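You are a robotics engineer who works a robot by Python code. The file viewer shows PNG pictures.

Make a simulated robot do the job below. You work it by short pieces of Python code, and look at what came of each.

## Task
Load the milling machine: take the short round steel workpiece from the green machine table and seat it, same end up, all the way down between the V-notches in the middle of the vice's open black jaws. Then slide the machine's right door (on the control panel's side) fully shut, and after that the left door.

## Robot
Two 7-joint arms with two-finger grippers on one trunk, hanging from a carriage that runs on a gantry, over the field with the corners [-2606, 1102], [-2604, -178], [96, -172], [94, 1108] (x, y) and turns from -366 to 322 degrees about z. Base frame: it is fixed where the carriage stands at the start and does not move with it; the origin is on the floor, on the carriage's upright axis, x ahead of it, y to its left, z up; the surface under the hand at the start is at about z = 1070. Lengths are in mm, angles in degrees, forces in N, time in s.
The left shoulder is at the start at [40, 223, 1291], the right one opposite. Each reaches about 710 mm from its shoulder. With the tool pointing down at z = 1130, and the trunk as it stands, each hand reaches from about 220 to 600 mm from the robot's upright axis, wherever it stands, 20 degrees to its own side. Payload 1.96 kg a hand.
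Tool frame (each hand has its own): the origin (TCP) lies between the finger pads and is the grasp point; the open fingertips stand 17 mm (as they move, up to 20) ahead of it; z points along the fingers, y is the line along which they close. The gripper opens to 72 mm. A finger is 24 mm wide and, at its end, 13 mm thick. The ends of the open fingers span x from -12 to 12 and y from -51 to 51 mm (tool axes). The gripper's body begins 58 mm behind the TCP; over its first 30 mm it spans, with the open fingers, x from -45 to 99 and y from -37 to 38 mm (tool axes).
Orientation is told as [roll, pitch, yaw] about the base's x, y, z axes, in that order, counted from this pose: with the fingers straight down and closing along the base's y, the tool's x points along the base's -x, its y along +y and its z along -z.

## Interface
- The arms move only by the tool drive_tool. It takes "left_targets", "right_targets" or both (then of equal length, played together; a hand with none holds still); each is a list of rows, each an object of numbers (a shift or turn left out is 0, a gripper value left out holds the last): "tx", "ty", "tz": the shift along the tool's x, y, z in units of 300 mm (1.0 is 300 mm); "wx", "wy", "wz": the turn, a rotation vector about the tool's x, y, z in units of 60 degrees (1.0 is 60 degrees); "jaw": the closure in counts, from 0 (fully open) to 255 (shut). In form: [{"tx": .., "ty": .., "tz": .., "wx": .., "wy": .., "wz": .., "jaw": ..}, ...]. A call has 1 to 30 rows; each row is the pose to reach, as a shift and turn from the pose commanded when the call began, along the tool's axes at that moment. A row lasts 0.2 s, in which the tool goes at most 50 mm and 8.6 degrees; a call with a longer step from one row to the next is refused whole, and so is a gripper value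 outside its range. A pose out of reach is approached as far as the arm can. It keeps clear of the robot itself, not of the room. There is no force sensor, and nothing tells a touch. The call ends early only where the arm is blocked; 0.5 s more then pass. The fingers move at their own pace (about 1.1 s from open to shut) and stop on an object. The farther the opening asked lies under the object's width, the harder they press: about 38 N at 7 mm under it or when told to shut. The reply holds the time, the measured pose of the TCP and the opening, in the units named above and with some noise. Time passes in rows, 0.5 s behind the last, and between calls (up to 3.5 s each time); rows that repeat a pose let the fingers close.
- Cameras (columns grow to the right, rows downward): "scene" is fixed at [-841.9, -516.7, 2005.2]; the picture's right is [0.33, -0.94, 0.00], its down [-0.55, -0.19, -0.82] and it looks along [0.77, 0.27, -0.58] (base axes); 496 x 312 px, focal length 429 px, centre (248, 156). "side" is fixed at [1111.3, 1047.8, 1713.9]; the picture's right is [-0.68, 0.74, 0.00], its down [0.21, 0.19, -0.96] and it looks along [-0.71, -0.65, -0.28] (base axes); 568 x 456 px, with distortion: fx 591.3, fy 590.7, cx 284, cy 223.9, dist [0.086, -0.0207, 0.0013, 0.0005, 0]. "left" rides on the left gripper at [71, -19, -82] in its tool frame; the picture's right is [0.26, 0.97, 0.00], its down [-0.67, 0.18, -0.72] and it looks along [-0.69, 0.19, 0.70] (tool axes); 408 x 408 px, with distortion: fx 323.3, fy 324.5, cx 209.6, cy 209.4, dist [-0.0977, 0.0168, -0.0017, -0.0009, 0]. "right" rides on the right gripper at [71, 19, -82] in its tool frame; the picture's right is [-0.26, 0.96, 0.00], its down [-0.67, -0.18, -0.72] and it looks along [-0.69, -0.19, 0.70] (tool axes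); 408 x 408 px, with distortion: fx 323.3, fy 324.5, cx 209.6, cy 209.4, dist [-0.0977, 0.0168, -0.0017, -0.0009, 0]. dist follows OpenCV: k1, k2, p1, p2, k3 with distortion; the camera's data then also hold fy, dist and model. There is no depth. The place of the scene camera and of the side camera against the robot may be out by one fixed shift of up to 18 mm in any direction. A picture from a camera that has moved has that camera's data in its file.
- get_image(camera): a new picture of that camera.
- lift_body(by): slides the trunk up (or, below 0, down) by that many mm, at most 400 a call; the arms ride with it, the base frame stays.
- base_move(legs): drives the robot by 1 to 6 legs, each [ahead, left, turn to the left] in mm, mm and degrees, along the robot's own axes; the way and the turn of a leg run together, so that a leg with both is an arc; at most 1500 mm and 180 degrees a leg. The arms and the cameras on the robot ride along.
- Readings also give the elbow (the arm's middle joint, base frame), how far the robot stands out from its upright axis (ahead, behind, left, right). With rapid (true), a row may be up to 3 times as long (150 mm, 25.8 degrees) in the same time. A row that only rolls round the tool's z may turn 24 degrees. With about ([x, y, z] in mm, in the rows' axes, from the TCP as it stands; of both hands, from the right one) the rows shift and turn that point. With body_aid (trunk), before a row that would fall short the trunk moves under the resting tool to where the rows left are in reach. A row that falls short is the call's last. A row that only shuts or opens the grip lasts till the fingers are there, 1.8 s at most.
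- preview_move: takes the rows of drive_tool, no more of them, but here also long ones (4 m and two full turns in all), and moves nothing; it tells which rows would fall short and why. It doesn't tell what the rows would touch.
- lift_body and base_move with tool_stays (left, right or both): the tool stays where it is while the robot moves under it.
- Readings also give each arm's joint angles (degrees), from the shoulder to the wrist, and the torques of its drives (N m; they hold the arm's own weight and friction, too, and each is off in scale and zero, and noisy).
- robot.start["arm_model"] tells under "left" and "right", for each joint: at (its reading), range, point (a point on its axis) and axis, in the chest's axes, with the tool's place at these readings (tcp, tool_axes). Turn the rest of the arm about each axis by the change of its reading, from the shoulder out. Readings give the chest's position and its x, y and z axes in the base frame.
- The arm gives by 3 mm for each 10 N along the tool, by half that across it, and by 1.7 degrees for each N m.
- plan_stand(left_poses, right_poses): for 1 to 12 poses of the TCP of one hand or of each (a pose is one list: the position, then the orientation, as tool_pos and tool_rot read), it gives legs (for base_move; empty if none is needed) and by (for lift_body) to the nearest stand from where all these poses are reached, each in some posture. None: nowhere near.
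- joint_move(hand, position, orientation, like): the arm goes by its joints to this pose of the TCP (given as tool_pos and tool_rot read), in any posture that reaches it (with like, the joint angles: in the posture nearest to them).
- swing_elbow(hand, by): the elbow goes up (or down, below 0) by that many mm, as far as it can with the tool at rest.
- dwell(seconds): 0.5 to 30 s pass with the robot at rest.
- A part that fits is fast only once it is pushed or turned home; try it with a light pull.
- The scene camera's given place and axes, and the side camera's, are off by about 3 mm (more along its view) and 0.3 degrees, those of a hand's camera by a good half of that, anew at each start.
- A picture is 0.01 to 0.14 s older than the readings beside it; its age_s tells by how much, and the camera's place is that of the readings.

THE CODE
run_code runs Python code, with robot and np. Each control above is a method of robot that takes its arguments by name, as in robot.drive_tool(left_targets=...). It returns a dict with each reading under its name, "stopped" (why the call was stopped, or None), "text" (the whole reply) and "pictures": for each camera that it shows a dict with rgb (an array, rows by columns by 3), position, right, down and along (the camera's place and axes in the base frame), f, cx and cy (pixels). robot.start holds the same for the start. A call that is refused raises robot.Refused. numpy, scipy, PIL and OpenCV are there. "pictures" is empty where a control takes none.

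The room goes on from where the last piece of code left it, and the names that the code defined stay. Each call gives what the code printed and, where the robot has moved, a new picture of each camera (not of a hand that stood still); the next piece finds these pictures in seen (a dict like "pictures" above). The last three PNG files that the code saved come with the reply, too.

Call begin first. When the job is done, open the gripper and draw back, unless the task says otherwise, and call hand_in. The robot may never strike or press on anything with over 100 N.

Request:
begin()

```text
The code runs in /workdir/runs/start0.
t: 0.0
left_tool_pos: [310.1, -19.2, 1378.3]
left_tool_rot: [0.0, 0.0, 0.0]
left_width: 72.0
left_joint angles: [167.4, -13.2, 49.6, 73.0, 47.0, -88.3, 3.9]
left_joint torques: [10.07, 7.45, 0.14, -4.72, -0.01, 0.01, -0.04]
left_elbow: [112.2, 140.7, 1530.6]
right_tool_pos: [342.6, -377.3, 1418.2]
right_tool_rot: [0.0, 0.0, 0.1]
right_width: 72.1
right_joint angles: [169.6, 14.6, -27.1, 68.2, -54.1, -99.8, 24.2]
right_joint torques: [7.2, -6.52, -0.05, -5.46, 0.01, -0.08, 0.01]
right_elbow: [110.5, -300.6, 1531.6]
trunk travel left (down, up): [-614.0, 226.0]
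robot x, y, heading: [-3.2, 4.8, -0.0]
stands out: [388.0, 94.0, 284.0, 452.0]
chest position: [0.4, -0.5, 1291.2]
chest axes: [[1.0, 0.0, 0.0], [0.0, 1.0, 0.0], [0.0, 0.0, 1.0]]
at 0 s; pictures: scene, right, left, side
```

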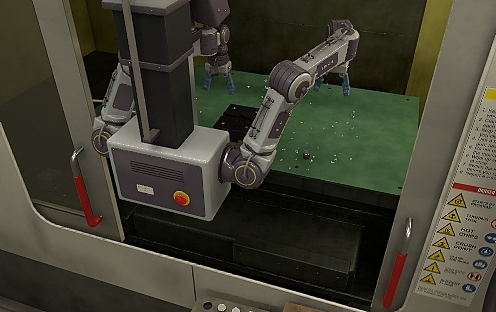

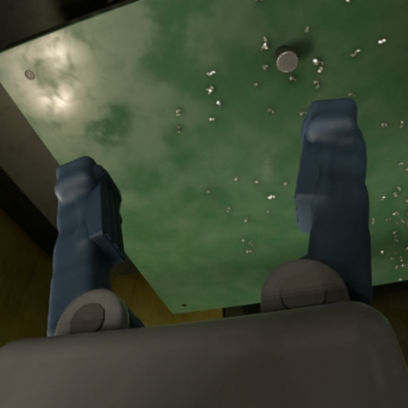

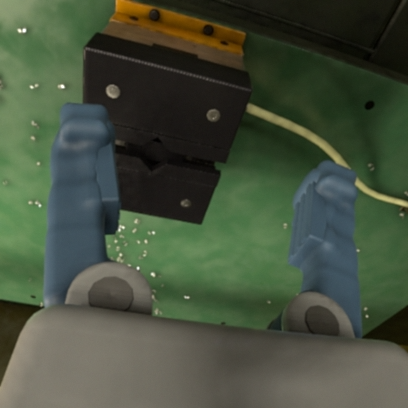

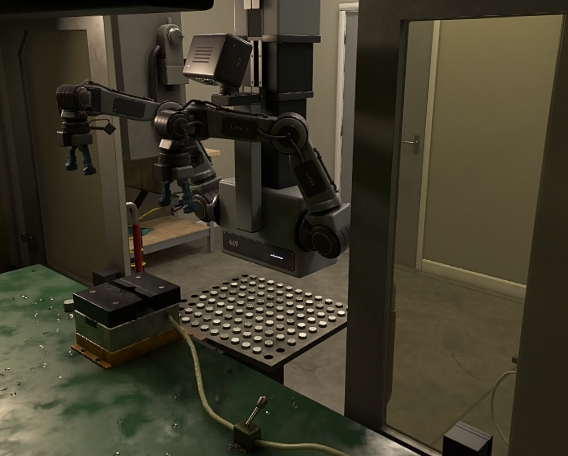

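```python
import cv2, json
from PIL import Image
S=robot.start
print(S.keys())
for k,v in S['pictures'].items():
    print(k,{a:(b if a!='rgb' else b.shape) for a,b in v.items()})
print(S['arm_model'])
def save(p,name,scale=3,crop=None):
    im=p['rgb'] if isinstance(p,dict) else p
    if crop: im=im[crop[1]:crop[3],crop[0]:crop[2]]
    im=cv2.resize(im,None,fx=scale,fy=scale,interpolation=cv2.INTER_CUBIC)
    Image.fromarray(im).save(name)
save(S['pictures']['scene'],'scene.png',3)
save(S['pictures']['side'],'side.png',2.5)
save(S['pictures']['left'],'left.png',3)
```

```text
dict_keys(['stopped', 'text', 't', 'left_tool_pos', 'left_tool_rot', 'left_width', 'left_joint angles', 'left_joint torques', 'left_elbow', 'right_tool_pos', 'right_tool_rot', 'right_width', 'right_joint angles', 'right_joint torques', 'right_elbow', 'trunk travel left (down, up)', 'robot x, y, heading', 'stands out', 'chest position', 'chest axes', 'pictures', 'arm_model'])
scene {'position': array([-841.9, -516.7, 2005.2]), 'right': array([ 0.3292, -0.9443,  0.    ]), 'down': array([-0.5452, -0.19  , -0.8165]), 'along': array([ 0.771 ,  0.2688, -0.5773]), 'f': 428.6, 'cx': 248.0, 'cy': 156.0, 'age_s': 0.051, 'rgb': (312, 496, 3)}
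right {'position': array([ 270.9, -358.3, 1500.4]), 'right': array([0.2625, 0.9649, 0.0019]), 'down': array([ 0.6737, -0.1847,  0.7156]), 'along': array([ 0.6908, -0.1866, -0.6985]), 'f': 323.3, 'cx': 209.6, 'cy': 209.4, 'fy': 324.5, 'dist': array([-0.0977,  0.0168, -0.0017, -0.0009,  0.    ]), 'model': 'radial', 'age_s': 0.03, 'rgb': (408, 408, 3)}
left {'position': array([ 239.8,  -38.5, 1460.8]), 'right': array([-2.606e-01,  9.655e-01, -9.000e-04]), 'down': array([0.6753, 0.1829, 0.7146]), 'along': array([ 0.6901,  0.1857, -0.6995]), 'f': 323.3, 'cx': 209.6, 'cy': 209.4, 'fy': 324.5, 'dist': array([-0.0977,  0.0168, -0.0017, -0.0009,  0.    ]), 'model': 'radial', 'age_s': 0.048, 'rgb': (408, 408, 3)}
side {'position': array([1111.3, 1047.8, 1713.9]), 'right': array([-0.6772,  0.7358,  0.    ]), 'down': array([ 0.2066,  0.1902, -0.9598]), 'along': array([-0.7062, -0.65  , -0.2808]), 'f': 591.3, 'cx': 284.0, 'cy': 223.9, 'fy': 590.7, 'dist': array([ 0.086 , -0.0207,  0.0013,  0.0005,  0.    ]), 'model': 'radial', 'age_s': 0.067, 'rgb': (456, 568, 3)}
{'left': {'at': [167.36, -13.2, 49.56, 73.03, 46.99, -88.26, 3.85], 'range': [[-66.0, 170.0], [-23.0, 147.0], [-147.0, 147.0], [2.0, 144.0], [-84.0, 84.0], [-115.0, 115.0], [-172.0, 172.0]], 'point': [[40.0, 157.9, 0.0], [40.0, 222.7, 0.0], [56.7, 204.8, 74.3], [112.0, 142.6, 238.9], [241.6, -15.6, 262.5], [310.9, -20.3, 260.4], [310.9, -20.3, 205.4]], 'axis': [[0.0, -1.0, 0.0], [-0.9758, 0.0, 0.2189], [-0.2131, 0.2283, -0.95], [0.7751, 0.6315, -0.0221], [0.0302, -0.0021, 0.9995], [-0.0672, -0.9977, -0.0001], [-0.0001, -0.0001, 1.0]], 'slides': [False, False, False, False, False, False, False], 'tcp': [310.9, -20.3, 87.4], 'tool_axes': [[-1.0, 0.0, -0.0001], [0.0, 1.0, 0.0001], [0.0001, 0.0001, -1.0]]}, 'right': {'at': [169.59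, 14.6, -27.11, 68.19, -54.09, -99.8, 24.16], 'range': [[-66.0, 170.0], [-23.0, 147.0], [-147.0, 147.0], [2.0, 144.0], [-84.0, 84.0], [-115.0, 115.0], [-172.0, 172.0]], 'point': [[40.0, -157.9, 0.0], [40.0, -222.7, 0.0], [53.7, -242.4, 74.4], [109.3, -300.6, 240.4], [280.1, -405.2, 288.1], [342.5, -377.3, 299.9], [342.5, -377.2, 244.9]], 'axis': [[0.0, -1.0, 0.0], [0.9836, 0.0, -0.1806], [0.1748, -0.2521, 0.9518], [0.4888, 0.8614, 0.1384], [0.1552, 0.0702, -0.9854], [0.4087, -0.9127, -0.0007], [-0.0001, 0.0007, -1.0]], 'slides': [False, False, False, False, False, False, False], 'tcp': [342.5, -377.1, 126.9], 'tool_axes': [[-1.0, 0.0006, 0.0001], [0.0006, 1.0, 0.0007], [-0.0001, 0.0007, -1.0]]}}
at 0 s; pictures: scene.png, side.png, left.png
```

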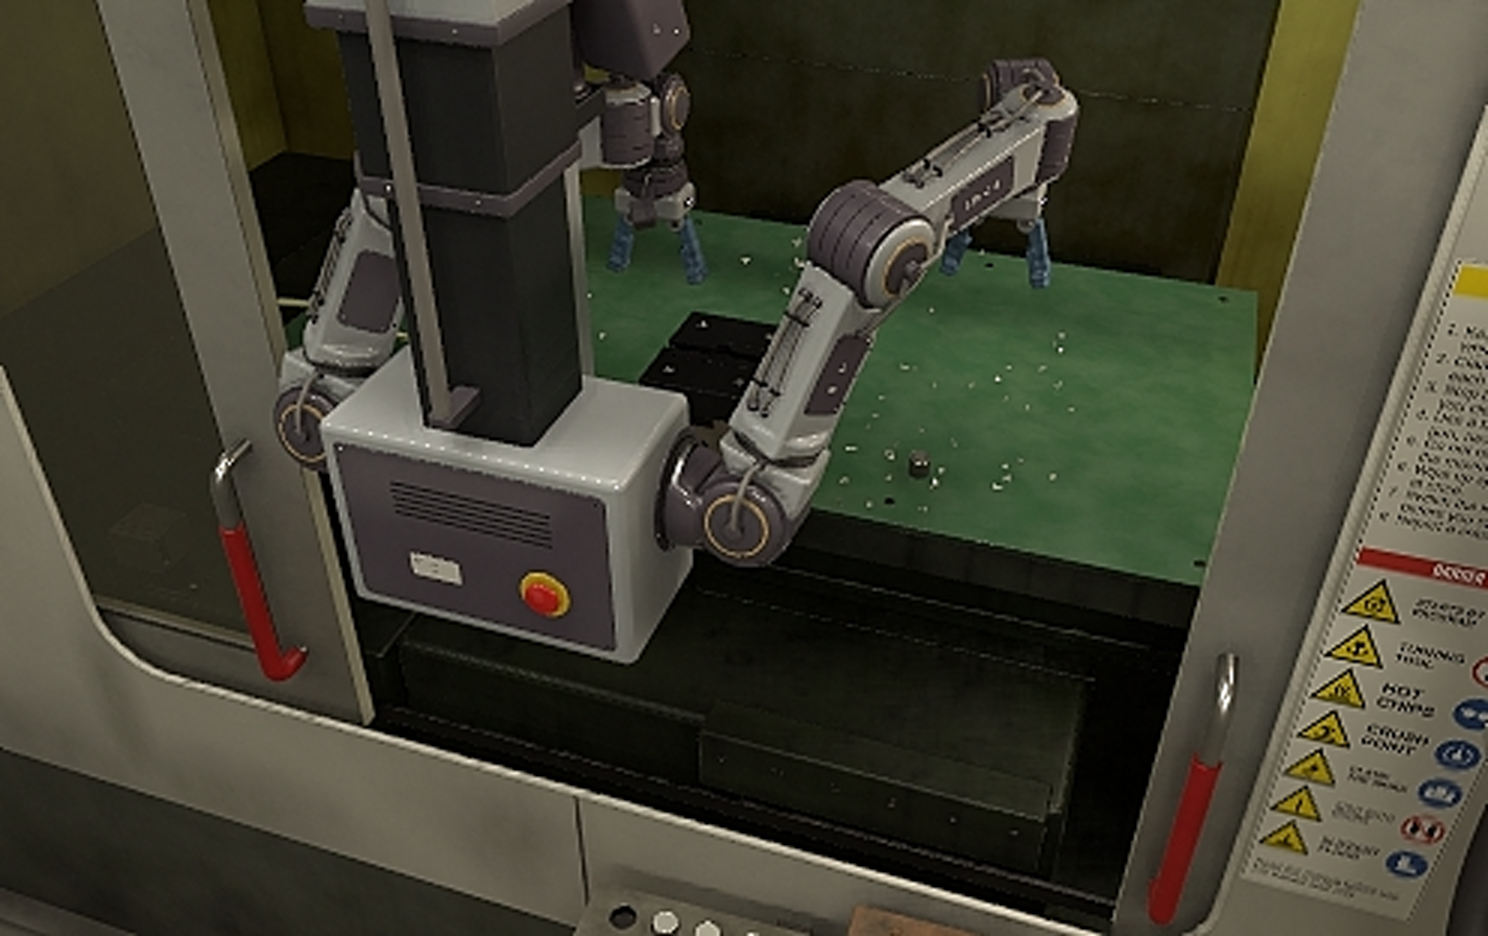

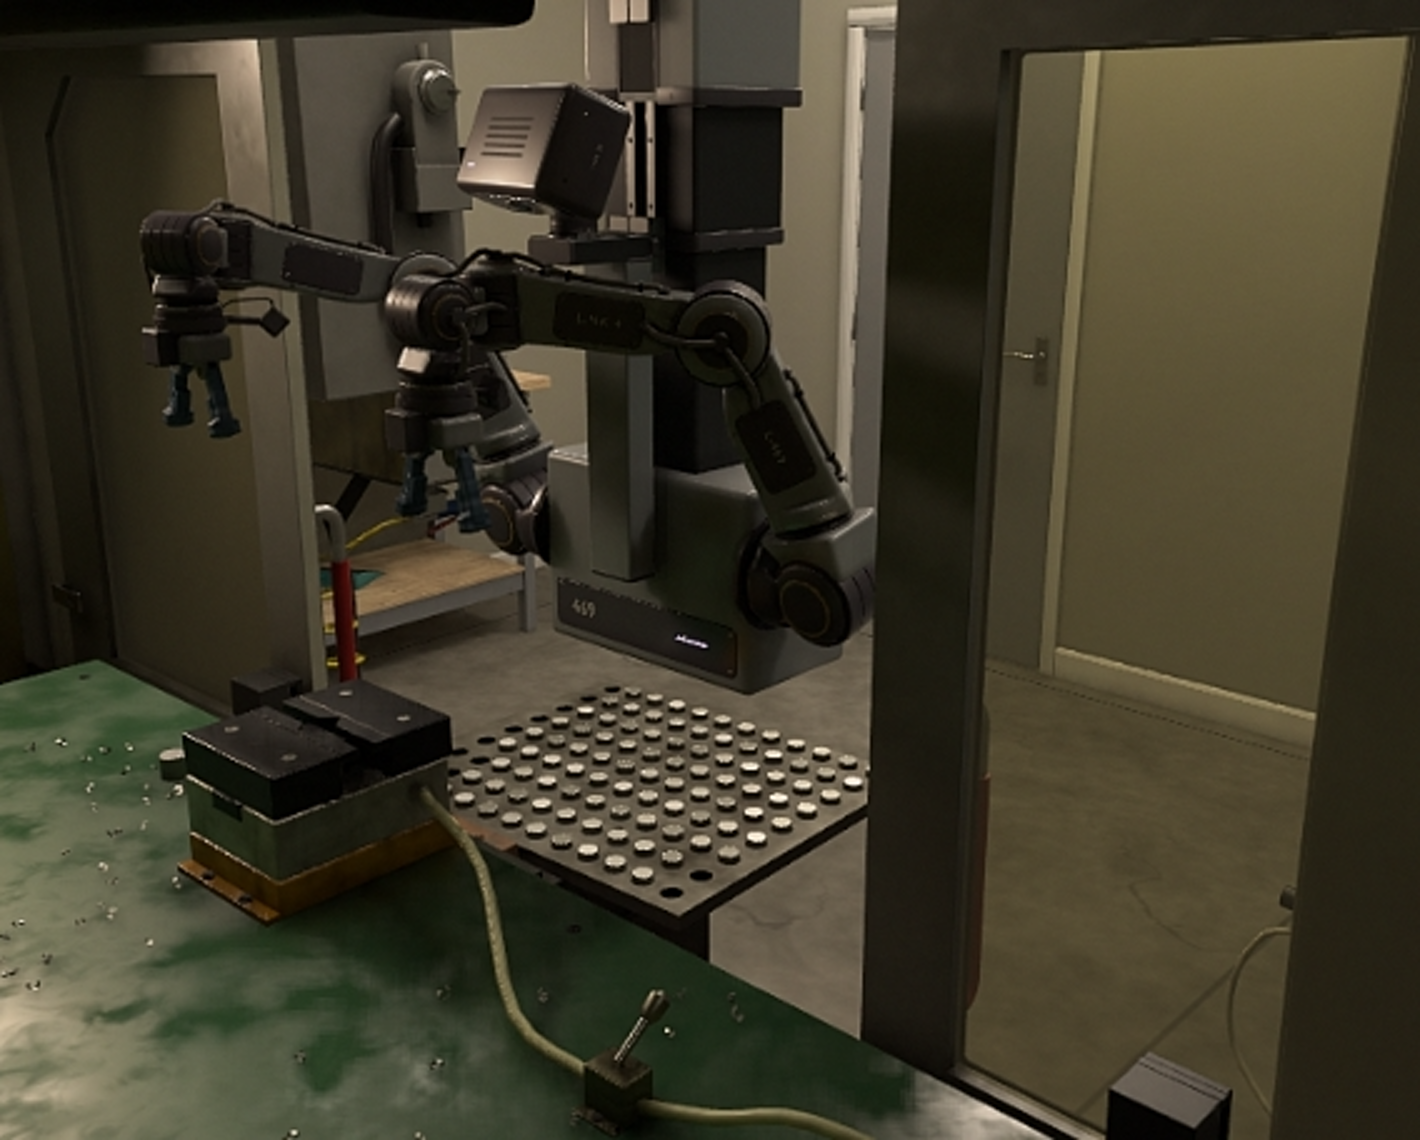

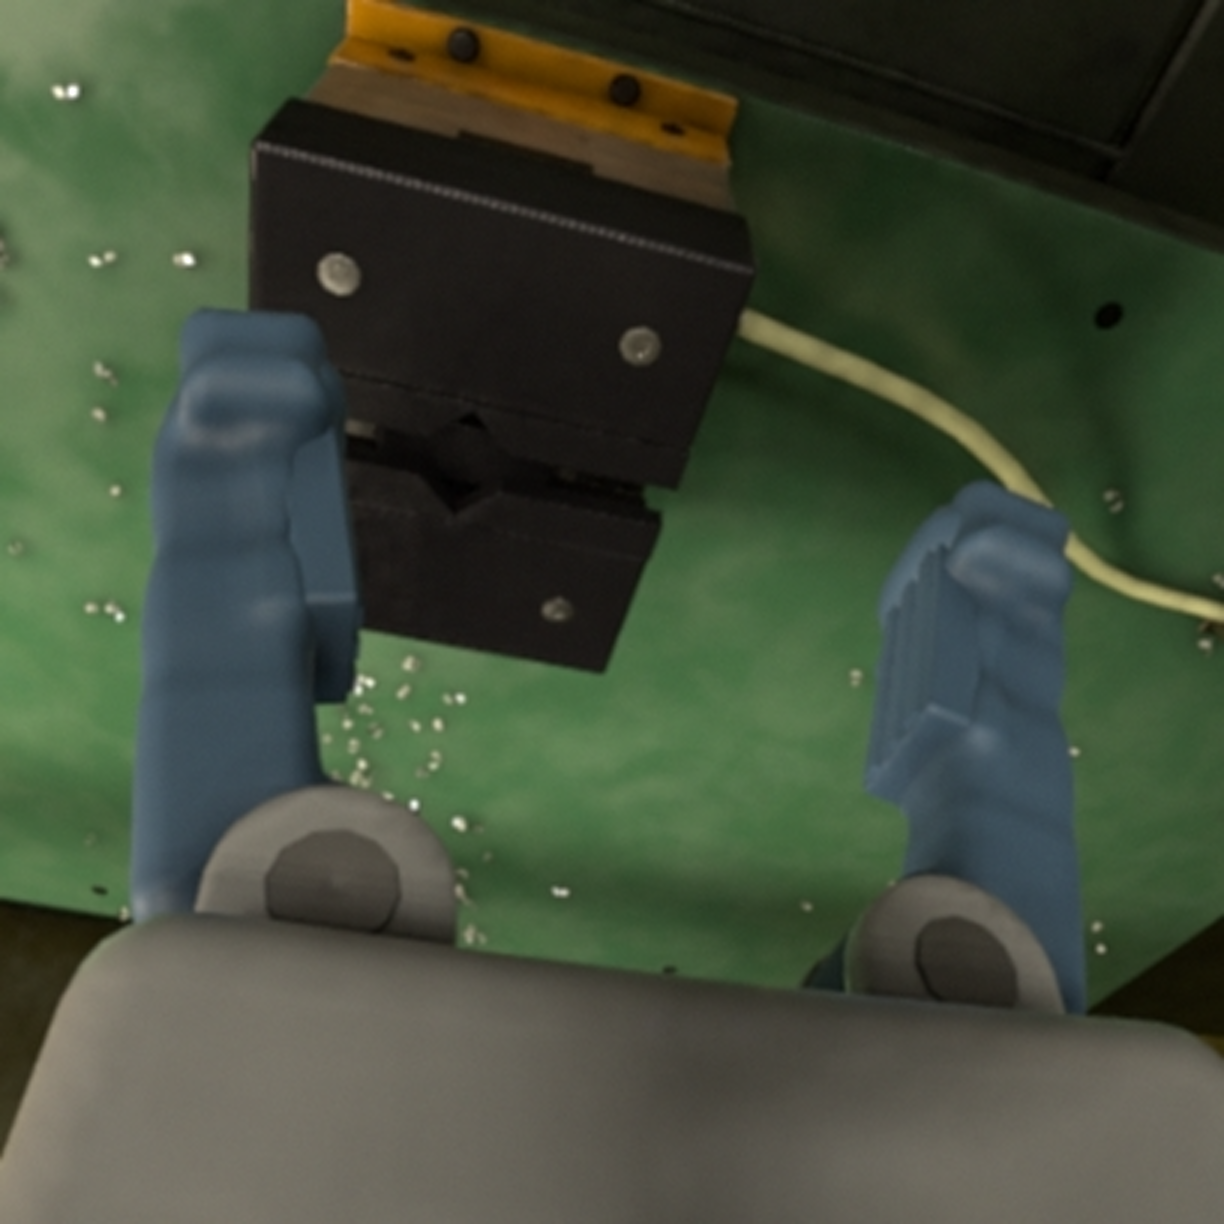

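```python
from scipy.spatial.transform import Rotation as Rot
np.set_printoptions(precision=1,suppress=True)
def Kd(p):
    K=np.array([[p['f'],0,p['cx']],[0,p.get('fy',p['f']),p['cy']],[0,0,1.]])
    return K,np.array(p.get('dist',np.zeros(5)),float)
def ray(p,u,v):
    K,d=Kd(p)
    n=cv2.undistortPointsIter(np.array([[[u,v]]],float),K,d,None,None,(3,50,1e-9))[0,0]
    r=n[0]*np.array(p['right'])+n[1]*np.array(p['down'])+np.array(p['along'])
    return np.array(p['position'],float),r/np.linalg.norm(r)
def proj(p,X):
    K,d=Kd(p)
    X=np.atleast_2d(np.array(X,float))-p['position']
    C=np.stack([X@p['right'],X@p['down'],X@p['along']],1)
    return cv2.projectPoints(C,np.zeros(3),np.zeros(3),K,d)[0][:,0]
def onz(p,u,v,z):
    o,r=ray(p,u,v); return o+r*(z-o[2])/r[2]
def onplane(p,u,v,ax,val):
    o,r=ray(p,u,v); return o+r*(val-o[ax])/r[ax]
def tri(*obs):
    A=np.zeros((3,3));b=np.zeros(3);rs=[]
    for p,u,v in obs:
        o,r=ray(p,u,v);M=np.eye(3)-np.outer(r,r);A+=M;b+=M@o;rs.append((o,M))
    X=np.linalg.solve(A,b)
    return X,np.array([np.linalg.norm(M@(X-o)) for o,M in rs])
P0=S['pictures']
print('wp',tri((P0['right'],287,61),(P0['scene'],919/3-.33,457/3-.33),(P0['side'],173/2.5-.3,753/2.5-.3)))
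print('wp',tri((P0['right'],287,61),(P0['scene'],919/3-.33,457/3-.33)))
print('screw near-left',tri((P0['left'],640/3-.33,345/3-.33),(P0['side'],404/2.5-.3,718/2.5-.3),(P0['scene'],669/3-.33,370/3-.33)))
print('screw near-right',tri((P0['left'],339/3-.33,273/3-.33),(P0['side'],346/2.5-.3,693/2.5-.3)))
print('screw far-left',tri((P0['left'],557/3-.33,609/3-.33),(P0['side'],288/2.5-.3,758/2.5-.3),(P0['scene'],703/3-.33,324/3-.33)))
print('R handle top red',tri((P0['side'],341/2.5-.3,561/2.5-.3),(P0['scene'],1208/3-.33,762/3-.33)))
save(P0['right'],'right.png',3)
```

```text
wp (array([ 447.2, -299.1, 1103.5]), array([9.2, 9.1, 4.2]))
wp (array([ 431.9, -301.6, 1120.9]), array([6.4, 6.4]))
screw near-left (array([ 382.4,    4.5, 1205.4]), array([5.4, 3.2, 6. ]))
screw near-right (array([ 381. ,  -87.8, 1201. ]), array([2.1, 2.1]))
screw far-left (array([ 499.5,    4.7, 1204.6]), array([8. , 2.9, 8.3]))
R handle top red (array([  20.1, -645.1, 1143.9]), array([1.3, 1.3]))
at 0 s; pictures: right.png
```

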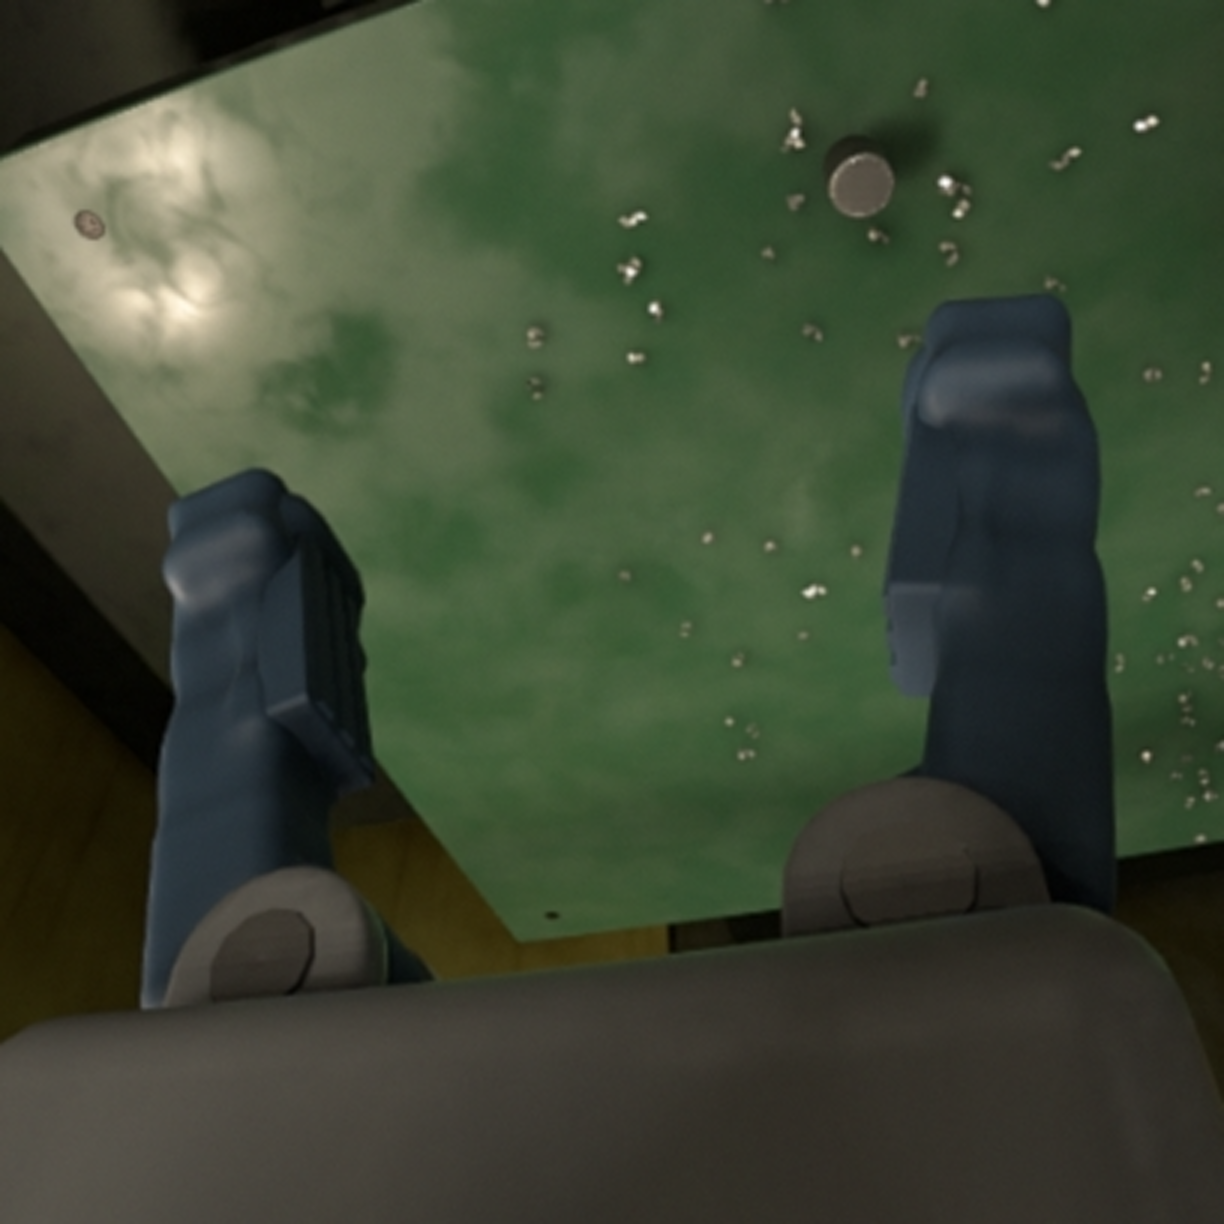

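```python
R0=np.diag([-1.,1,-1])
def Rof(rpy): return Rot.from_euler('xyz',rpy,degrees=True).as_matrix()@R0
def rpyof(R): return Rot.from_matrix(R@R0.T).as_euler('xyz',degrees=True)
last=S
cmd={h:(np.array(S[h+'_tool_pos'],float),Rof(S[h+'_tool_rot'])) for h in('left','right')}
def upd(r):
    global last
    last=r
    return r
def sync(h=None):
    for k in ([h] if h else ['left','right']):
        cmd[k]=(np.array(last[k+'_tool_pos'],float),Rof(last[k+'_tool_rot']))
def show(r=None):
    r=r or last
    print('t',r['t'],'stopped',r['stopped'])
    for h in('left','right'):
        print(' ',h,r[h+'_tool_pos'],r[h+'_tool_rot'],'w',r[h+'_width'],'elb',r[h+'_elbow'],'\n     q',r[h+'_joint angles'],'tq',r[h+'_joint torques'])
    print('  base',r['robot x, y, heading'],'chest',r['chest position'],'out',r['stands out'])
def mkrows(h,p,R,n,jaw=None):
    p0,Rc=cmd[h]
    d=Rc.T@(p-p0); w=Rot.from_matrix(Rc.T@R).as_rotvec(degrees=True)
    rows=[]
    for i in range(1,n+1):
        s=i/n
        row=dict(tx=d[0]*s/300,ty=d[1]*s/300,tz=d[2]*s/300,wx=w[0]*s/60,wy=w[1]*s/60,wz=w[2]*s/60)
        row={k:float(v) for k,v in row.items()}
        if jaw is not None: row['jaw']=jaw
        rows.append(row)
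    return rows
def nrows(h,p,R,step,astep):
    p0,Rc=cmd[h]
    return max(1,int(np.ceil(np.linalg.norm(p-p0)/step)),int(np.ceil(np.degrees(Rot.from_matrix(Rc.T@R).magnitude())/astep)))
def tgt(h,t):
    p,rp=t if isinstance(t,tuple) else (t,None)
    p=cmd[h][0].copy() if p is None else np.array(p,float)
    R=cmd[h][1] if rp is None else (np.array(rp) if np.ndim(rp)==2 else Rof(rp))
    return p,R
def go(left=None,right=None,step=30,astep=6,jaw=None,preview=False,quiet=False,**kw):
    T={h:tgt(h,t) for h,t in(('left',left),('right',right)) if t is not None}
    n=max(nrows(h,*T[h],step,astep) for h in T)
    assert n<=30,n
    a={h+'_targets':mkrows(h,*T[h],n,jaw) for h in T}
    if preview:
        r=robot.preview_move(**a); print(r['text']); return r
    r=upd(robot.drive_tool(**a,**kw))
    for h in T:
        cmd[h]=T[h]
        e=np.linalg.norm(np.array(r[h+'_tool_pos'])-T[h][0])
        if r['stopped'] or e>6: print('!!',h,'err',e,r['stopped'],r['text'][:400])
    if not quiet: show(r)
    return r
def grip(h,jaw):
    r=upd(robot.drive_tool(**{h+'_targets':[{'jaw':jaw}]})); print(h,'width',r[h+'_width'],r['stopped']); return r
def pic(c):
    r=robot.get_image(camera=c); return r['pictures'][c]
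go(left=[400,10,1350],right=[400,-310,1250],preview=True)
r=go(left=[400,10,1350],right=[400,-310,1250])
print(r['pictures'].keys()); print(r['text'])
```

```text
every row is in reach
t 3.4 stopped None
  left [399.4, 8.7, 1349.9] [0.0, 0.1, 0.0] w 72.0 elb [194.4, 156.9, 1490.3] 
     q [148.5, -12.5, 20.6, 55.9, -50.2, -90.8, 74.1] tq [16.32, 5.03, 0.57, -4.91, -0.04, 0.0, -0.04]
  right [399.7, -310.5, 1248.9] [0.0, 0.0, 0.1] w 72.1 elb [194.2, -190.4, 1498.6] 
     q [147.9, -10.9, -43.7, 91.8, -58.2, -55.3, 17.2] tq [9.78, -3.09, -3.84, -4.76, 0.1, -0.01, -0.01]
  base [-3.2, 4.8, -0.0] chest [0.4, -0.5, 1291.0] out [445.0, 94.0, 283.0, 374.0]
dict_keys([])
t: 3.4
left_tool_pos: [399.4, 8.7, 1349.9]
left_tool_rot: [0.0, 0.1, 0.0]
left_width: 72.0
left_joint angles: [148.5, -12.5, 20.6, 55.9, -50.2, -90.8, 74.1]
left_joint torques: [16.32, 5.03, 0.57, -4.91, -0.04, 0.0, -0.04]
left_elbow: [194.4, 156.9, 1490.3]
right_tool_pos: [399.7, -310.5, 1248.9]
right_tool_rot: [0.0, 0.0, 0.1]
right_width: 72.1
right_joint angles: [147.9, -10.9, -43.7, 91.8, -58.2, -55.3, 17.2]
right_joint torques: [9.78, -3.09, -3.84, -4.76, 0.1, -0.01, -0.01]
right_elbow: [194.2, -190.4, 1498.6]
left joints allow a turn about the tool's z of: [70.0, -150.0]
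right joints allow a turn about the tool's z of: [220.0, -200.0]
trunk travel left (down, up): [-614.0, 226.0]
robot x, y, heading: [-3.2, 4.8, -0.0]
stands out: [445.0, 94.0, 283.0, 374.0]
chest position: [0.4, -0.5, 1291.0]
chest axes: [[1.0, 0.0, 0.0], [0.0, 1.0, 0.0], [0.0, 0.0, 1.0]]
at 3 s; pictures: scene, right, left, side
```

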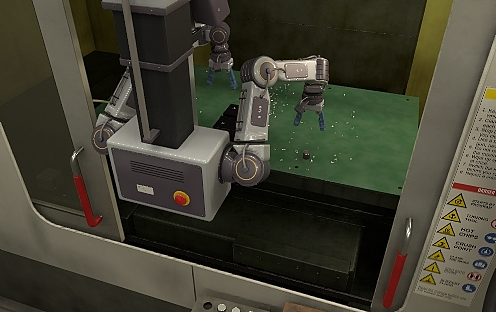

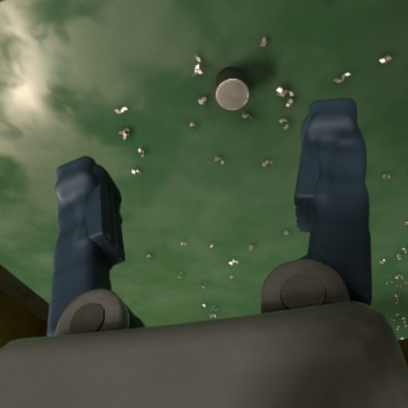

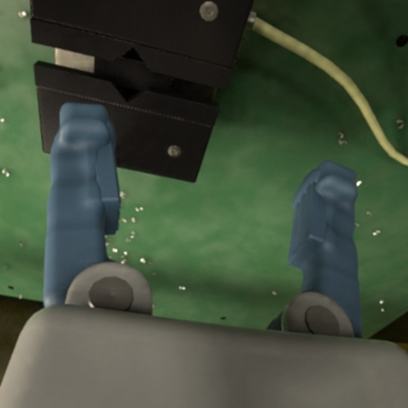

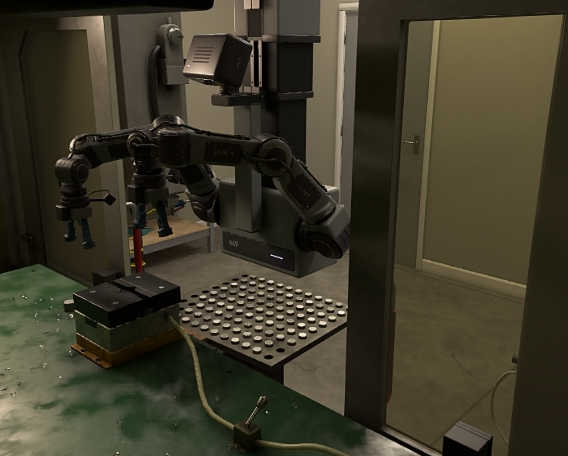

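```python
P1=dict(seen)
print('wp',tri((P0['right'],861/3-.33,184/3-.33),(P1['right'],232.3,94.5)))
def bright(p,g=0.5,gain=1):
    im=p['rgb'].astype(float)/255
    return (np.clip(im*gain,0,1)**g*255).astype(np.uint8)
r=go(left=[400,-42,1270])
L2=pic('left')
save(bright(P1['left']),'a.png',4,(20,0,280,220))
save(bright(L2),'b.png',3)
```

```text
wp (array([ 441.8, -305.4, 1098.9]), array([0.2, 0.2]))
t 5.3 stopped None
  left [402.8, -43.6, 1271.6] [0.0, 0.0, 0.0] w 72.0 elb [238.4, 114.9, 1423.5] 
     q [130.4, -23.0, 13.4, 37.4, -80.7, -86.0, 106.9] tq [17.55, 5.04, 0.62, -4.62, -0.04, 0.02, -0.01]
  right [399.6, -310.6, 1248.9] [0.0, 0.0, 0.1] w 72.1 elb [194.2, -190.4, 1498.6] 
     q [147.9, -10.9, -43.8, 91.9, -58.2, -55.3, 17.1] tq [10.29, -2.23, -3.73, -4.89, -0.02, -0.12, 0.04]
  base [-3.2, 4.8, -0.0] chest [0.4, -0.5, 1291.0] out [463.0, 94.0, 289.0, 373.0]
at 5 s; pictures: scene, left, side, a.png, b.png
```

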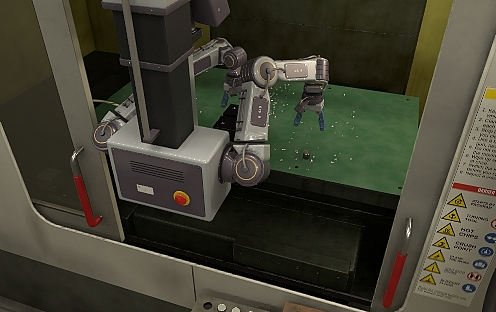

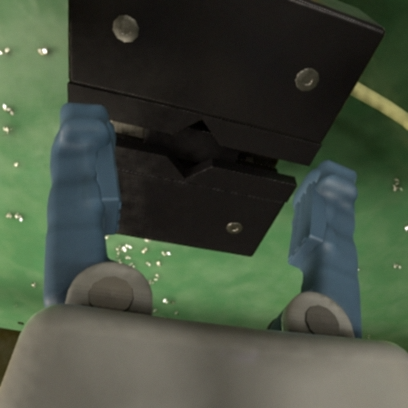

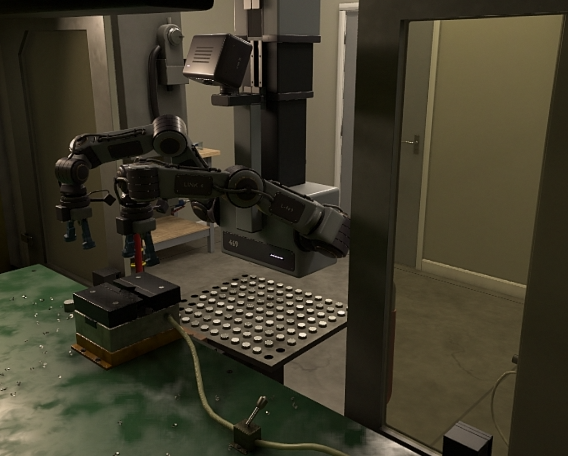

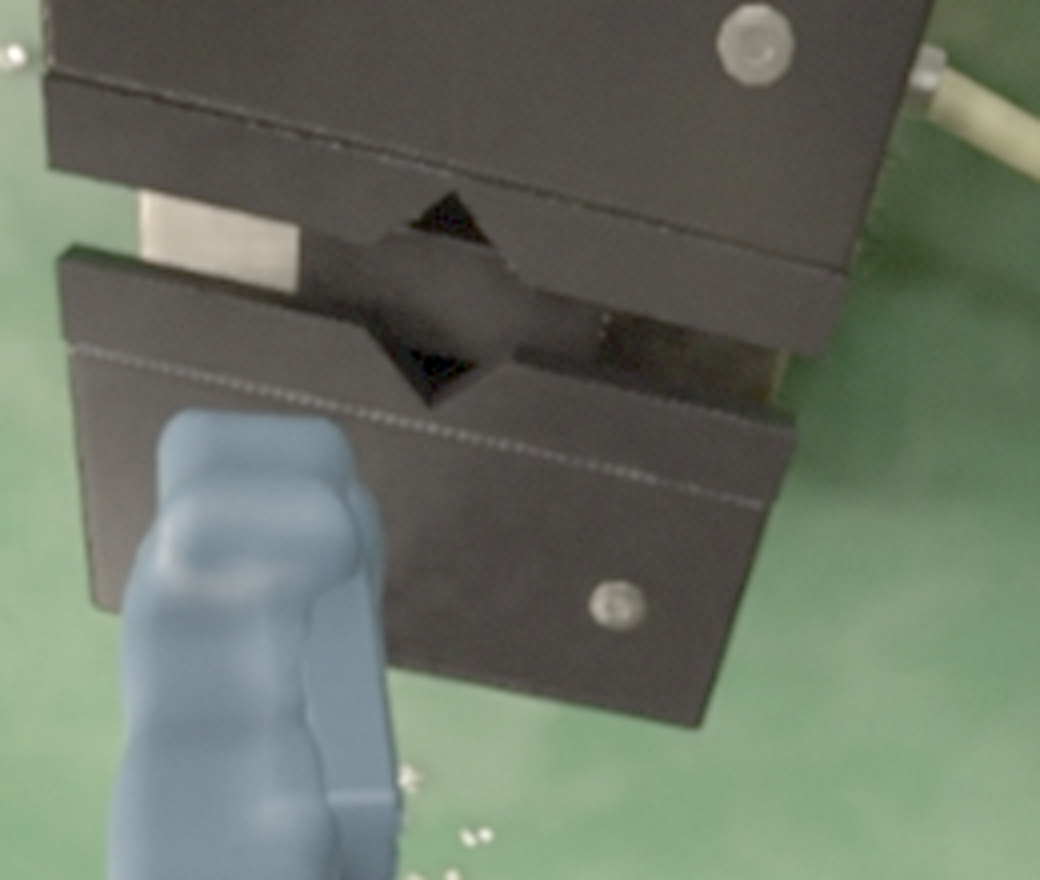

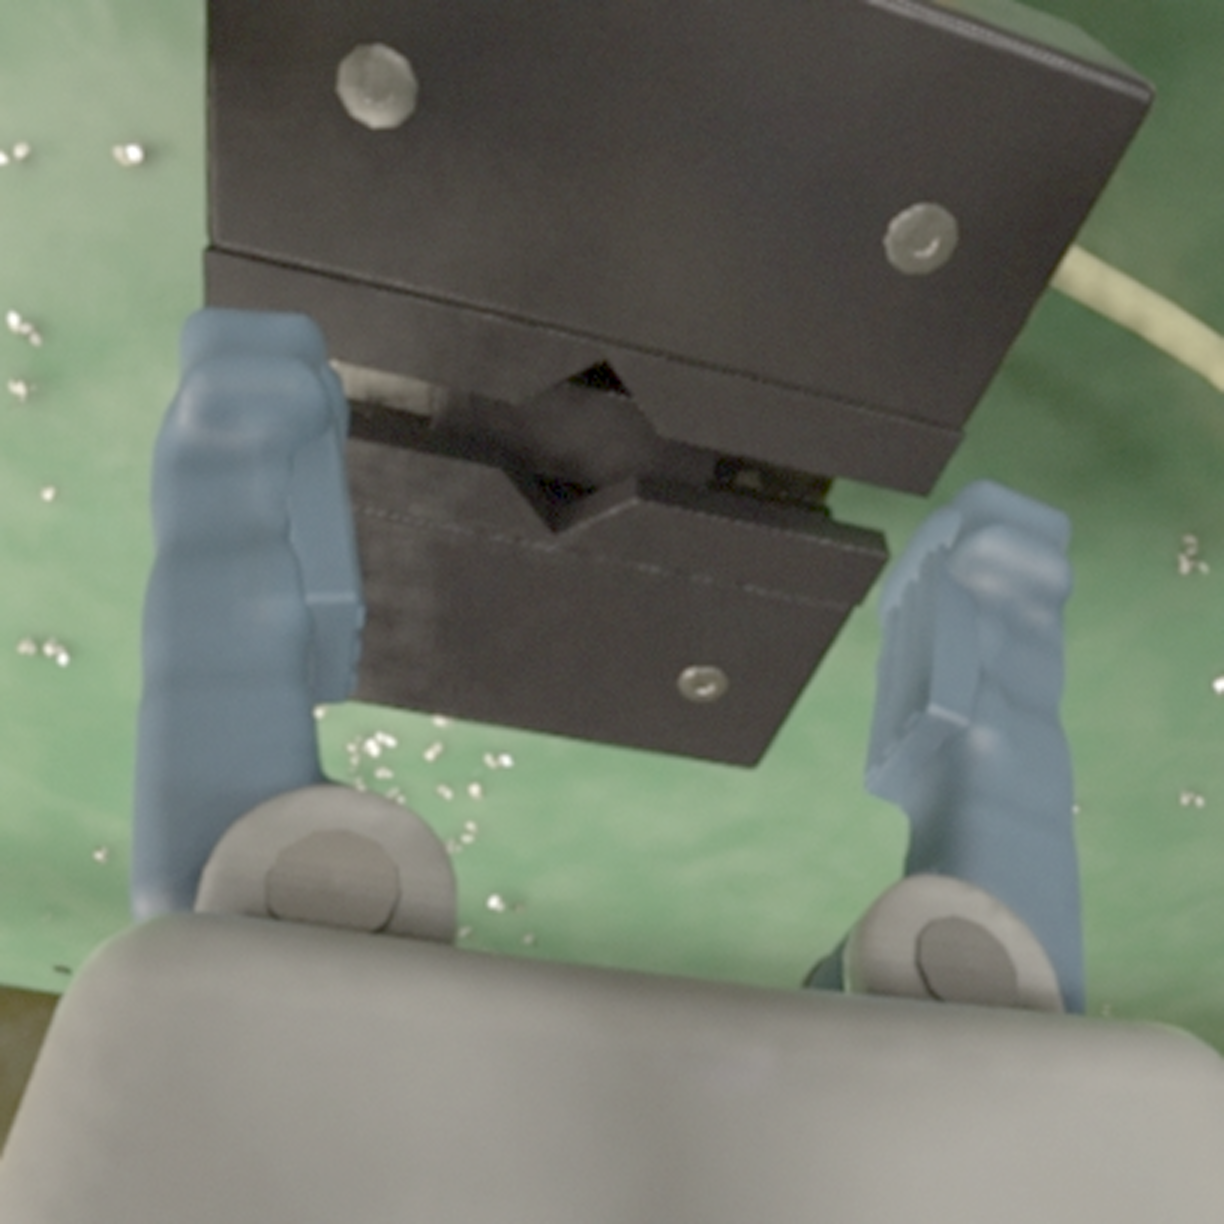

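```python
def px(u,v,s,crop=(0,0)): return ((u+.5)/s-.5+crop[0],(v+.5)/s-.5+crop[1])
A=lambda u,v:(P1['left'],*px(u,v,4,(20,0)))
B=lambda u,v:(L2,*px(u,v,3))
C=lambda u,v:(P0['left'],*px(u,v,3))
print('near apex',tri(A(453,192),B(605,360),C(472,413)))
print('far apex',tri(A(432,407),B(555,533),C(455,513)))
print('far cR',tri(A(365,327),B(500,467)))
print('far cL',tri(A(514,363),B(637,499)))
print('near cL',tri(A(527,283),B(657,436)))
print('screw NL',tri(A(756,44),B(921,238),C(640,345)))
print('screw NR',tri(B(377,86),C(339,273)))
print('screw FL',tri(A(617,605),B(703,683),C(557,609)))
print('far plate L',tri(A(797,432),B(889,556),C(661,517)))
print('near plate L',tri(A(822,355),B(927,494),C(678,489)))
print('far jaw corner',tri(A(701,728),B(755,767),C(605,672)))
print('body top corner',tri(A(299,290),B(431,417)))
print('far plate bottom L',tri(A(793,415),B(882,536)))
for z in (1200,1195,1190,1185,1180):
    print(z,'near floor edge',onz(*A(410,229),z),onz(*A(492,247),z),onz(*B(566,380),z),onz(*B(628,394),z),'far',onz(*A(477,368),z),onz(*B(596,490),z))
```

```text
near apex (array([ 419.4,  -42. , 1194.8]), array([1.2, 0.4, 0.8]))
far apex (array([ 462.9,  -41.7, 1193.4]), array([1.3, 0.8, 0.6]))
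far cR (array([ 450.5,  -56. , 1190.9]), array([1., 1.]))
far cL (array([ 450.5,  -26.8, 1191.7]), array([1., 1.]))
near cL (array([ 434.8,  -26.8, 1190.4]), array([1.2, 1.2]))
screw NL (array([ 382.6,    3.9, 1194.2]), array([0.9, 0.2, 0.8]))
screw NR (array([ 382.8,  -87.7, 1194.1]), array([0.1, 0.1]))
screw FL (array([ 498.4,    2.9, 1195.7]), array([1. , 0.6, 0.8]))
far plate L (array([ 449.4,   30.2, 1192.2]), array([1. , 1.7, 2.1]))
near plate L (array([ 432.3,   30.6, 1193.7]), array([0.6, 0.3, 0.4]))
far jaw corner (array([ 531. ,   29.6, 1193. ]), array([1.1, 0.8, 0.3]))
body top corner (array([ 453.6,  -72.5, 1174.7]), array([0.6, 0.6]))
far plate bottom L (array([ 449. ,   29.8, 1187.6]), array([0.8, 0.8]))
1200 near floor edge [ 424.9  -47.  1200. ] [ 424.6  -32.5 1200. ] [ 422.5  -48.8 1200. ] [ 422.3  -37.2 1200. ] far [ 448.1  -32.3 1200. ] [ 445.2  -37.6 1200. ]
1195 near floor edge [ 427.   -47.8 1195. ] [ 426.6  -33.  1195. ] [ 425.5  -48.3 1195. ] [ 425.4  -36.4 1195. ] far [ 450.7  -32.8 1195. ] [ 448.9  -36.8 1195. ]
1190 near floor edge [ 429.1  -48.6 1190. ] [ 428.7  -33.5 1190. ] [ 428.5  -47.9 1190. ] [ 428.4  -35.5 1190. ] far [ 453.3  -33.3 1190. ] [ 452.7  -36.  1190. ]
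1185 near floor edge [ 431.2  -49.4 1185. ] [ 430.8  -34.  1185. ] [ 431.5  -47.4 1185. ] [ 431.4  -34.7 1185. ] far [ 455.9  -33.8 1185. ] [ 456.4  -35.2 1185. ]
1180 near floor edge [ 433.3  -50.2 1180. ] [ 432.9  -34.4 1180. ] [ 434.5  -47.  1180. ] [ 434.4  -33.9 1180. ] far [ 458.5  -34.2 1180. ] [ 460.2  -34.3 1180. ]
at 5 s; pictures: none, as the robot has not moved
```

```python
r=go(left=[400,10,1340],quiet=True)
r=go(left=[380,160,1340],right=[410,-305,1170])
RW=[pic('right') for i in range(2)]
for p in RW: print(p['position'],np.round(p['along']*1000))
r=go(right=[350,-305,1150])
RW2=[pic('right') for i in range(2)]
for p in RW2: print(p['position'],np.round(p['along']*1000))
save(bright(RW[0],.7),'a.png',6,(140,60,300,220))
save(bright(RW2[0],.7),'b.png',6,(140,140,300,300))
```

```text
t 8.4 stopped None
  left [379.6, 159.2, 1339.7] [-0.1, 0.0, 0.0] w 72.0 elb [141.3, 178.0, 1530.1] 
     q [163.1, -11.7, -14.5, 82.5, -67.8, -73.5, 56.0] tq [14.28, 2.79, -1.08, -4.25, 0.02, -0.09, -0.02]
  right [409.4, -304.9, 1167.5] [0.1, 0.0, 0.1] w 72.1 elb [229.4, -179.0, 1464.6] 
     q [137.5, -13.7, -43.2, 96.7, -52.6, -42.0, 12.4] tq [10.97, -2.67, -4.25, -4.53, 0.07, -0.06, 0.05]
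  base [-3.2, 4.8, -0.0] chest [-0.0, 0.0, 1290.2] out [455.0, 94.0, 283.0, 359.0]
[ 339.3 -286.8 1251.3] [ 690. -188. -699.]
[ 339.3 -286.8 1251.3] [ 690. -188. -699.]
t 9.5 stopped None
  left [379.7, 159.2, 1339.9] [0.0, 0.0, 0.0] w 72.0 elb [141.4, 175.6, 1526.1] 
     q [163.1, -11.8, -14.5, 82.5, -67.6, -73.5, 55.8] tq [14.1, 1.5, -1.79, -4.32, -0.01, 0.04, -0.04]
  right [350.5, -305.6, 1148.4] [0.0, -0.1, 0.1] w 72.1 elb [205.8, -158.3, 1485.1] 
     q [143.9, -17.6, -41.5, 116.4, -44.1, -34.4, -0.6] tq [9.95, -2.23, -4.02, -3.68, 0.14, -0.19, 0.0]
  base [-3.2, 4.8, -0.0] chest [-0.0, 0.0, 1290.5] out [427.0, 94.0, 283.0, 356.0]
[ 277.8 -286.6 1231.2] [ 692. -186. -697.]
[ 277.8 -286.6 1231.2] [ 692. -186. -697.]
at 9 s; pictures: scene, right, left, side, a.png, b.png
```

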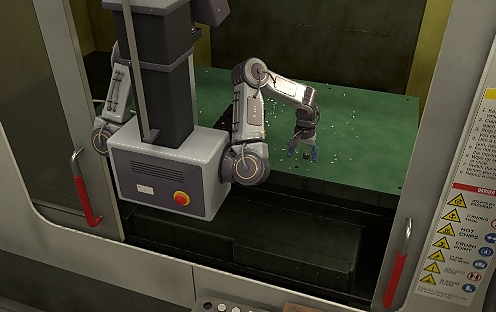

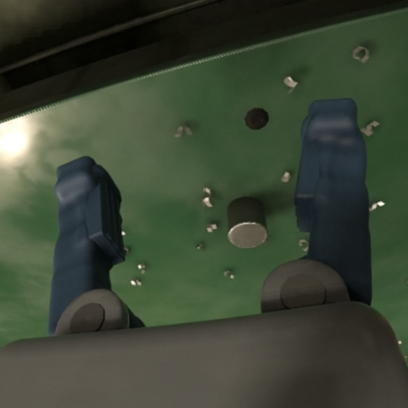

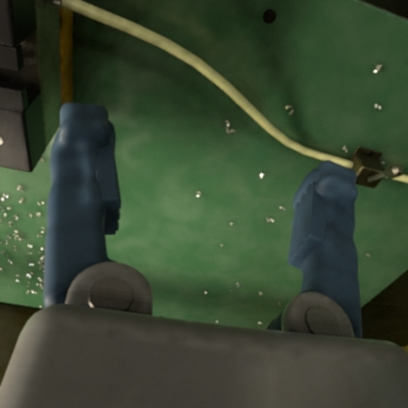

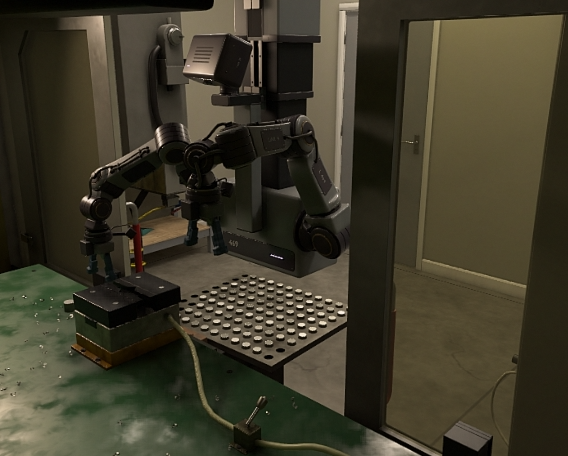

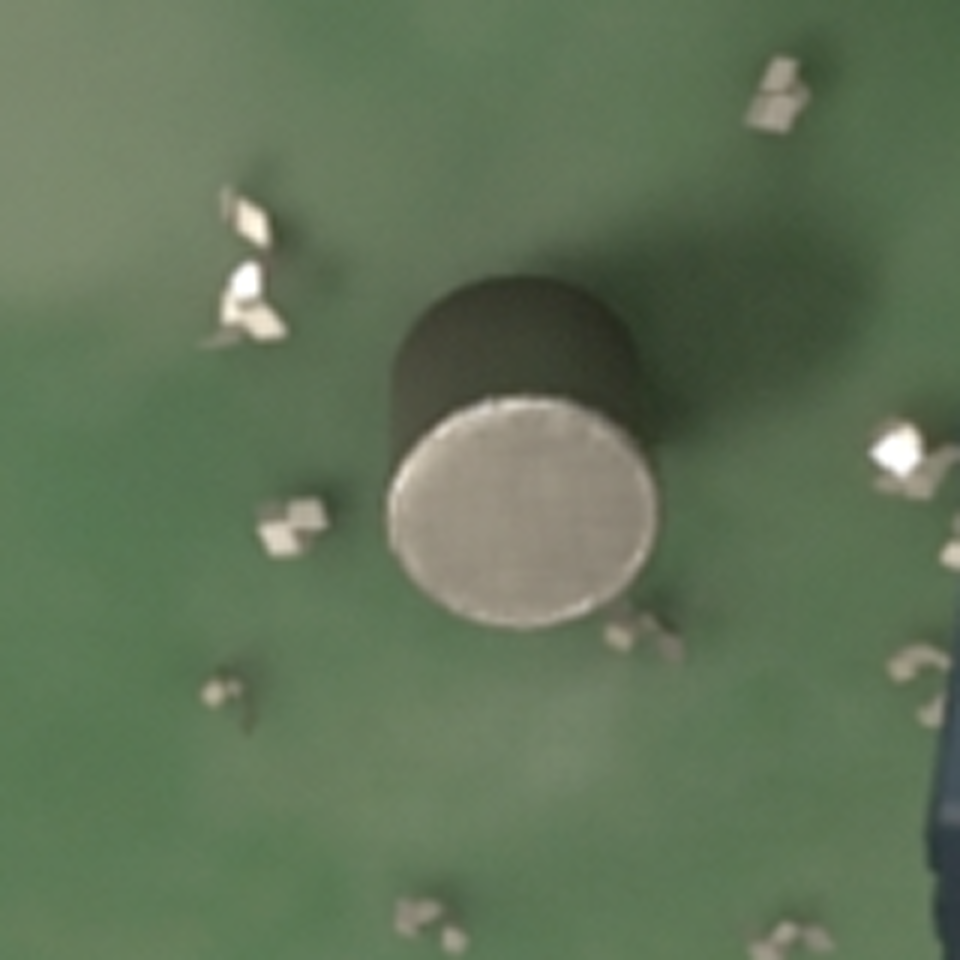

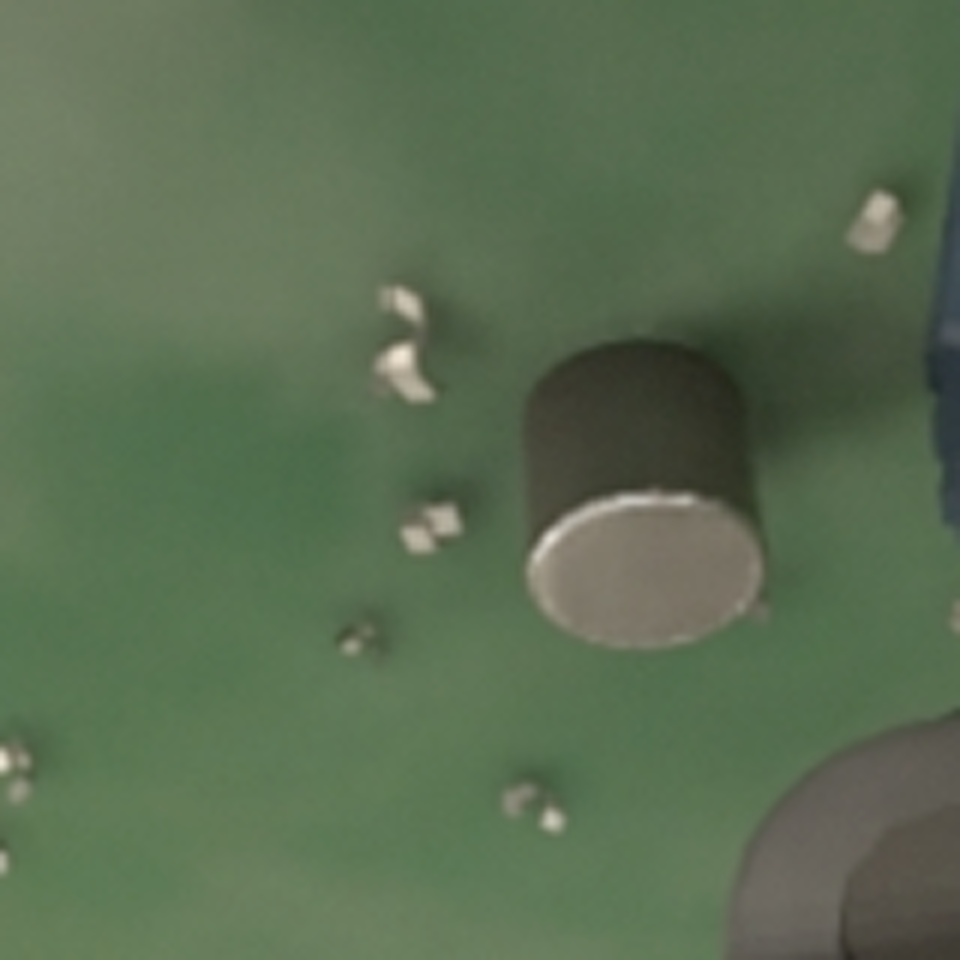

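```python
A=lambda u,v:(RW[0],*px(u,v,6,(140,60)))
B=lambda u,v:(RW2[0],*px(u,v,6,(140,140)))
X,res=tri(A(523,512),B(646,569),(P0['right'],861/3-.33,184/3-.33),(P1['right'],232.3,94.5));print(X,res)
print(tri(A(523,512),B(646,569)))
z=X[2]
for F,pts in((A,[(388,520),(658,505),(523,396),(523,629)]),(B,[(527,575),(765,565),(646,490),(646,649)])):
    Q=[onz(*F(*p),z) for p in pts]; print(Q,np.linalg.norm(Q[0]-Q[1]),np.linalg.norm(Q[2]-Q[3]))
    xy=Q[2]
    o,r_=ray(*F(*((521,274) if F is A else (638,339))))
    t=np.linalg.norm(xy[:2]-o[:2])/np.linalg.norm(r_[:2]); print('bottom',o+t*r_)
print('chip',tri(A(281,540),B(418,538)),tri(A(772,113),B(872,235)),tri(A(453,938),B(552,819)))
```

```text
[ 444.3 -305.3 1094.2] [1.1 0.7 0.8 0.3]
(array([ 448.7, -305.9, 1089.6]), array([0.1, 0.1]))
[array([ 443.2, -318.3, 1094.2]), array([ 448.2, -292.7, 1094.2]), array([ 433.2, -302.6, 1094.2]), array([ 459.5, -308.7, 1094.2])] 26.115603991038416 26.921615940916094
bottom [ 433.4 -301.9 1071. ]
[array([ 440.8, -318.2, 1094.2]), array([ 446.1, -292.4, 1094.2]), array([ 430.4, -302.9, 1094.2]), array([ 457.5, -307.8, 1094.2])] 26.290092510946618 27.46503519810455
bottom [ 430.5 -302.  1071.3]
chip (array([ 458.4, -335.4, 1070.3]), array([0., 0.])) (array([ 424.1, -274.5, 1068.9]), array([0.2, 0.2])) (array([ 526.2, -332.9, 1070.6]), array([0.2, 0.2]))
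at 9 s; pictures: none, as the robot has not moved
```

```python
r=go(right=[380,-305,1280],quiet=True)
go(right=[441,-42,1225],preview=True)
go(right=[400,-42,1270],preview=True)
r=go(right=[400,-60,1275])
V1=pic('right')
save(bright(V1,.45),'a.png',3)
```

```text
every row is in reach
every row is in reach
t 13.4 stopped None
  left [379.7, 159.1, 1339.9] [0.0, 0.0, 0.0] w 72.0 elb [139.4, 177.7, 1527.6] 
     q [163.1, -11.8, -14.5, 82.5, -67.6, -73.6, 55.9] tq [13.67, 2.44, -1.59, -4.48, -0.01, 0.01, -0.02]
  right [401.2, -61.1, 1275.6] [-0.1, 0.0, 0.0] w 72.1 elb [156.4, -148.0, 1513.3] 
     q [158.5, -15.5, 9.6, 84.8, -29.7, -68.4, 42.9] tq [9.76, 3.7, -1.77, -5.55, 0.09, -0.01, -0.01]
  base [-3.2, 4.8, -0.0] chest [0.3, 0.9, 1290.5] out [450.0, 94.0, 283.0, 285.0]
at 13 s; pictures: scene, right, side, a.png
```

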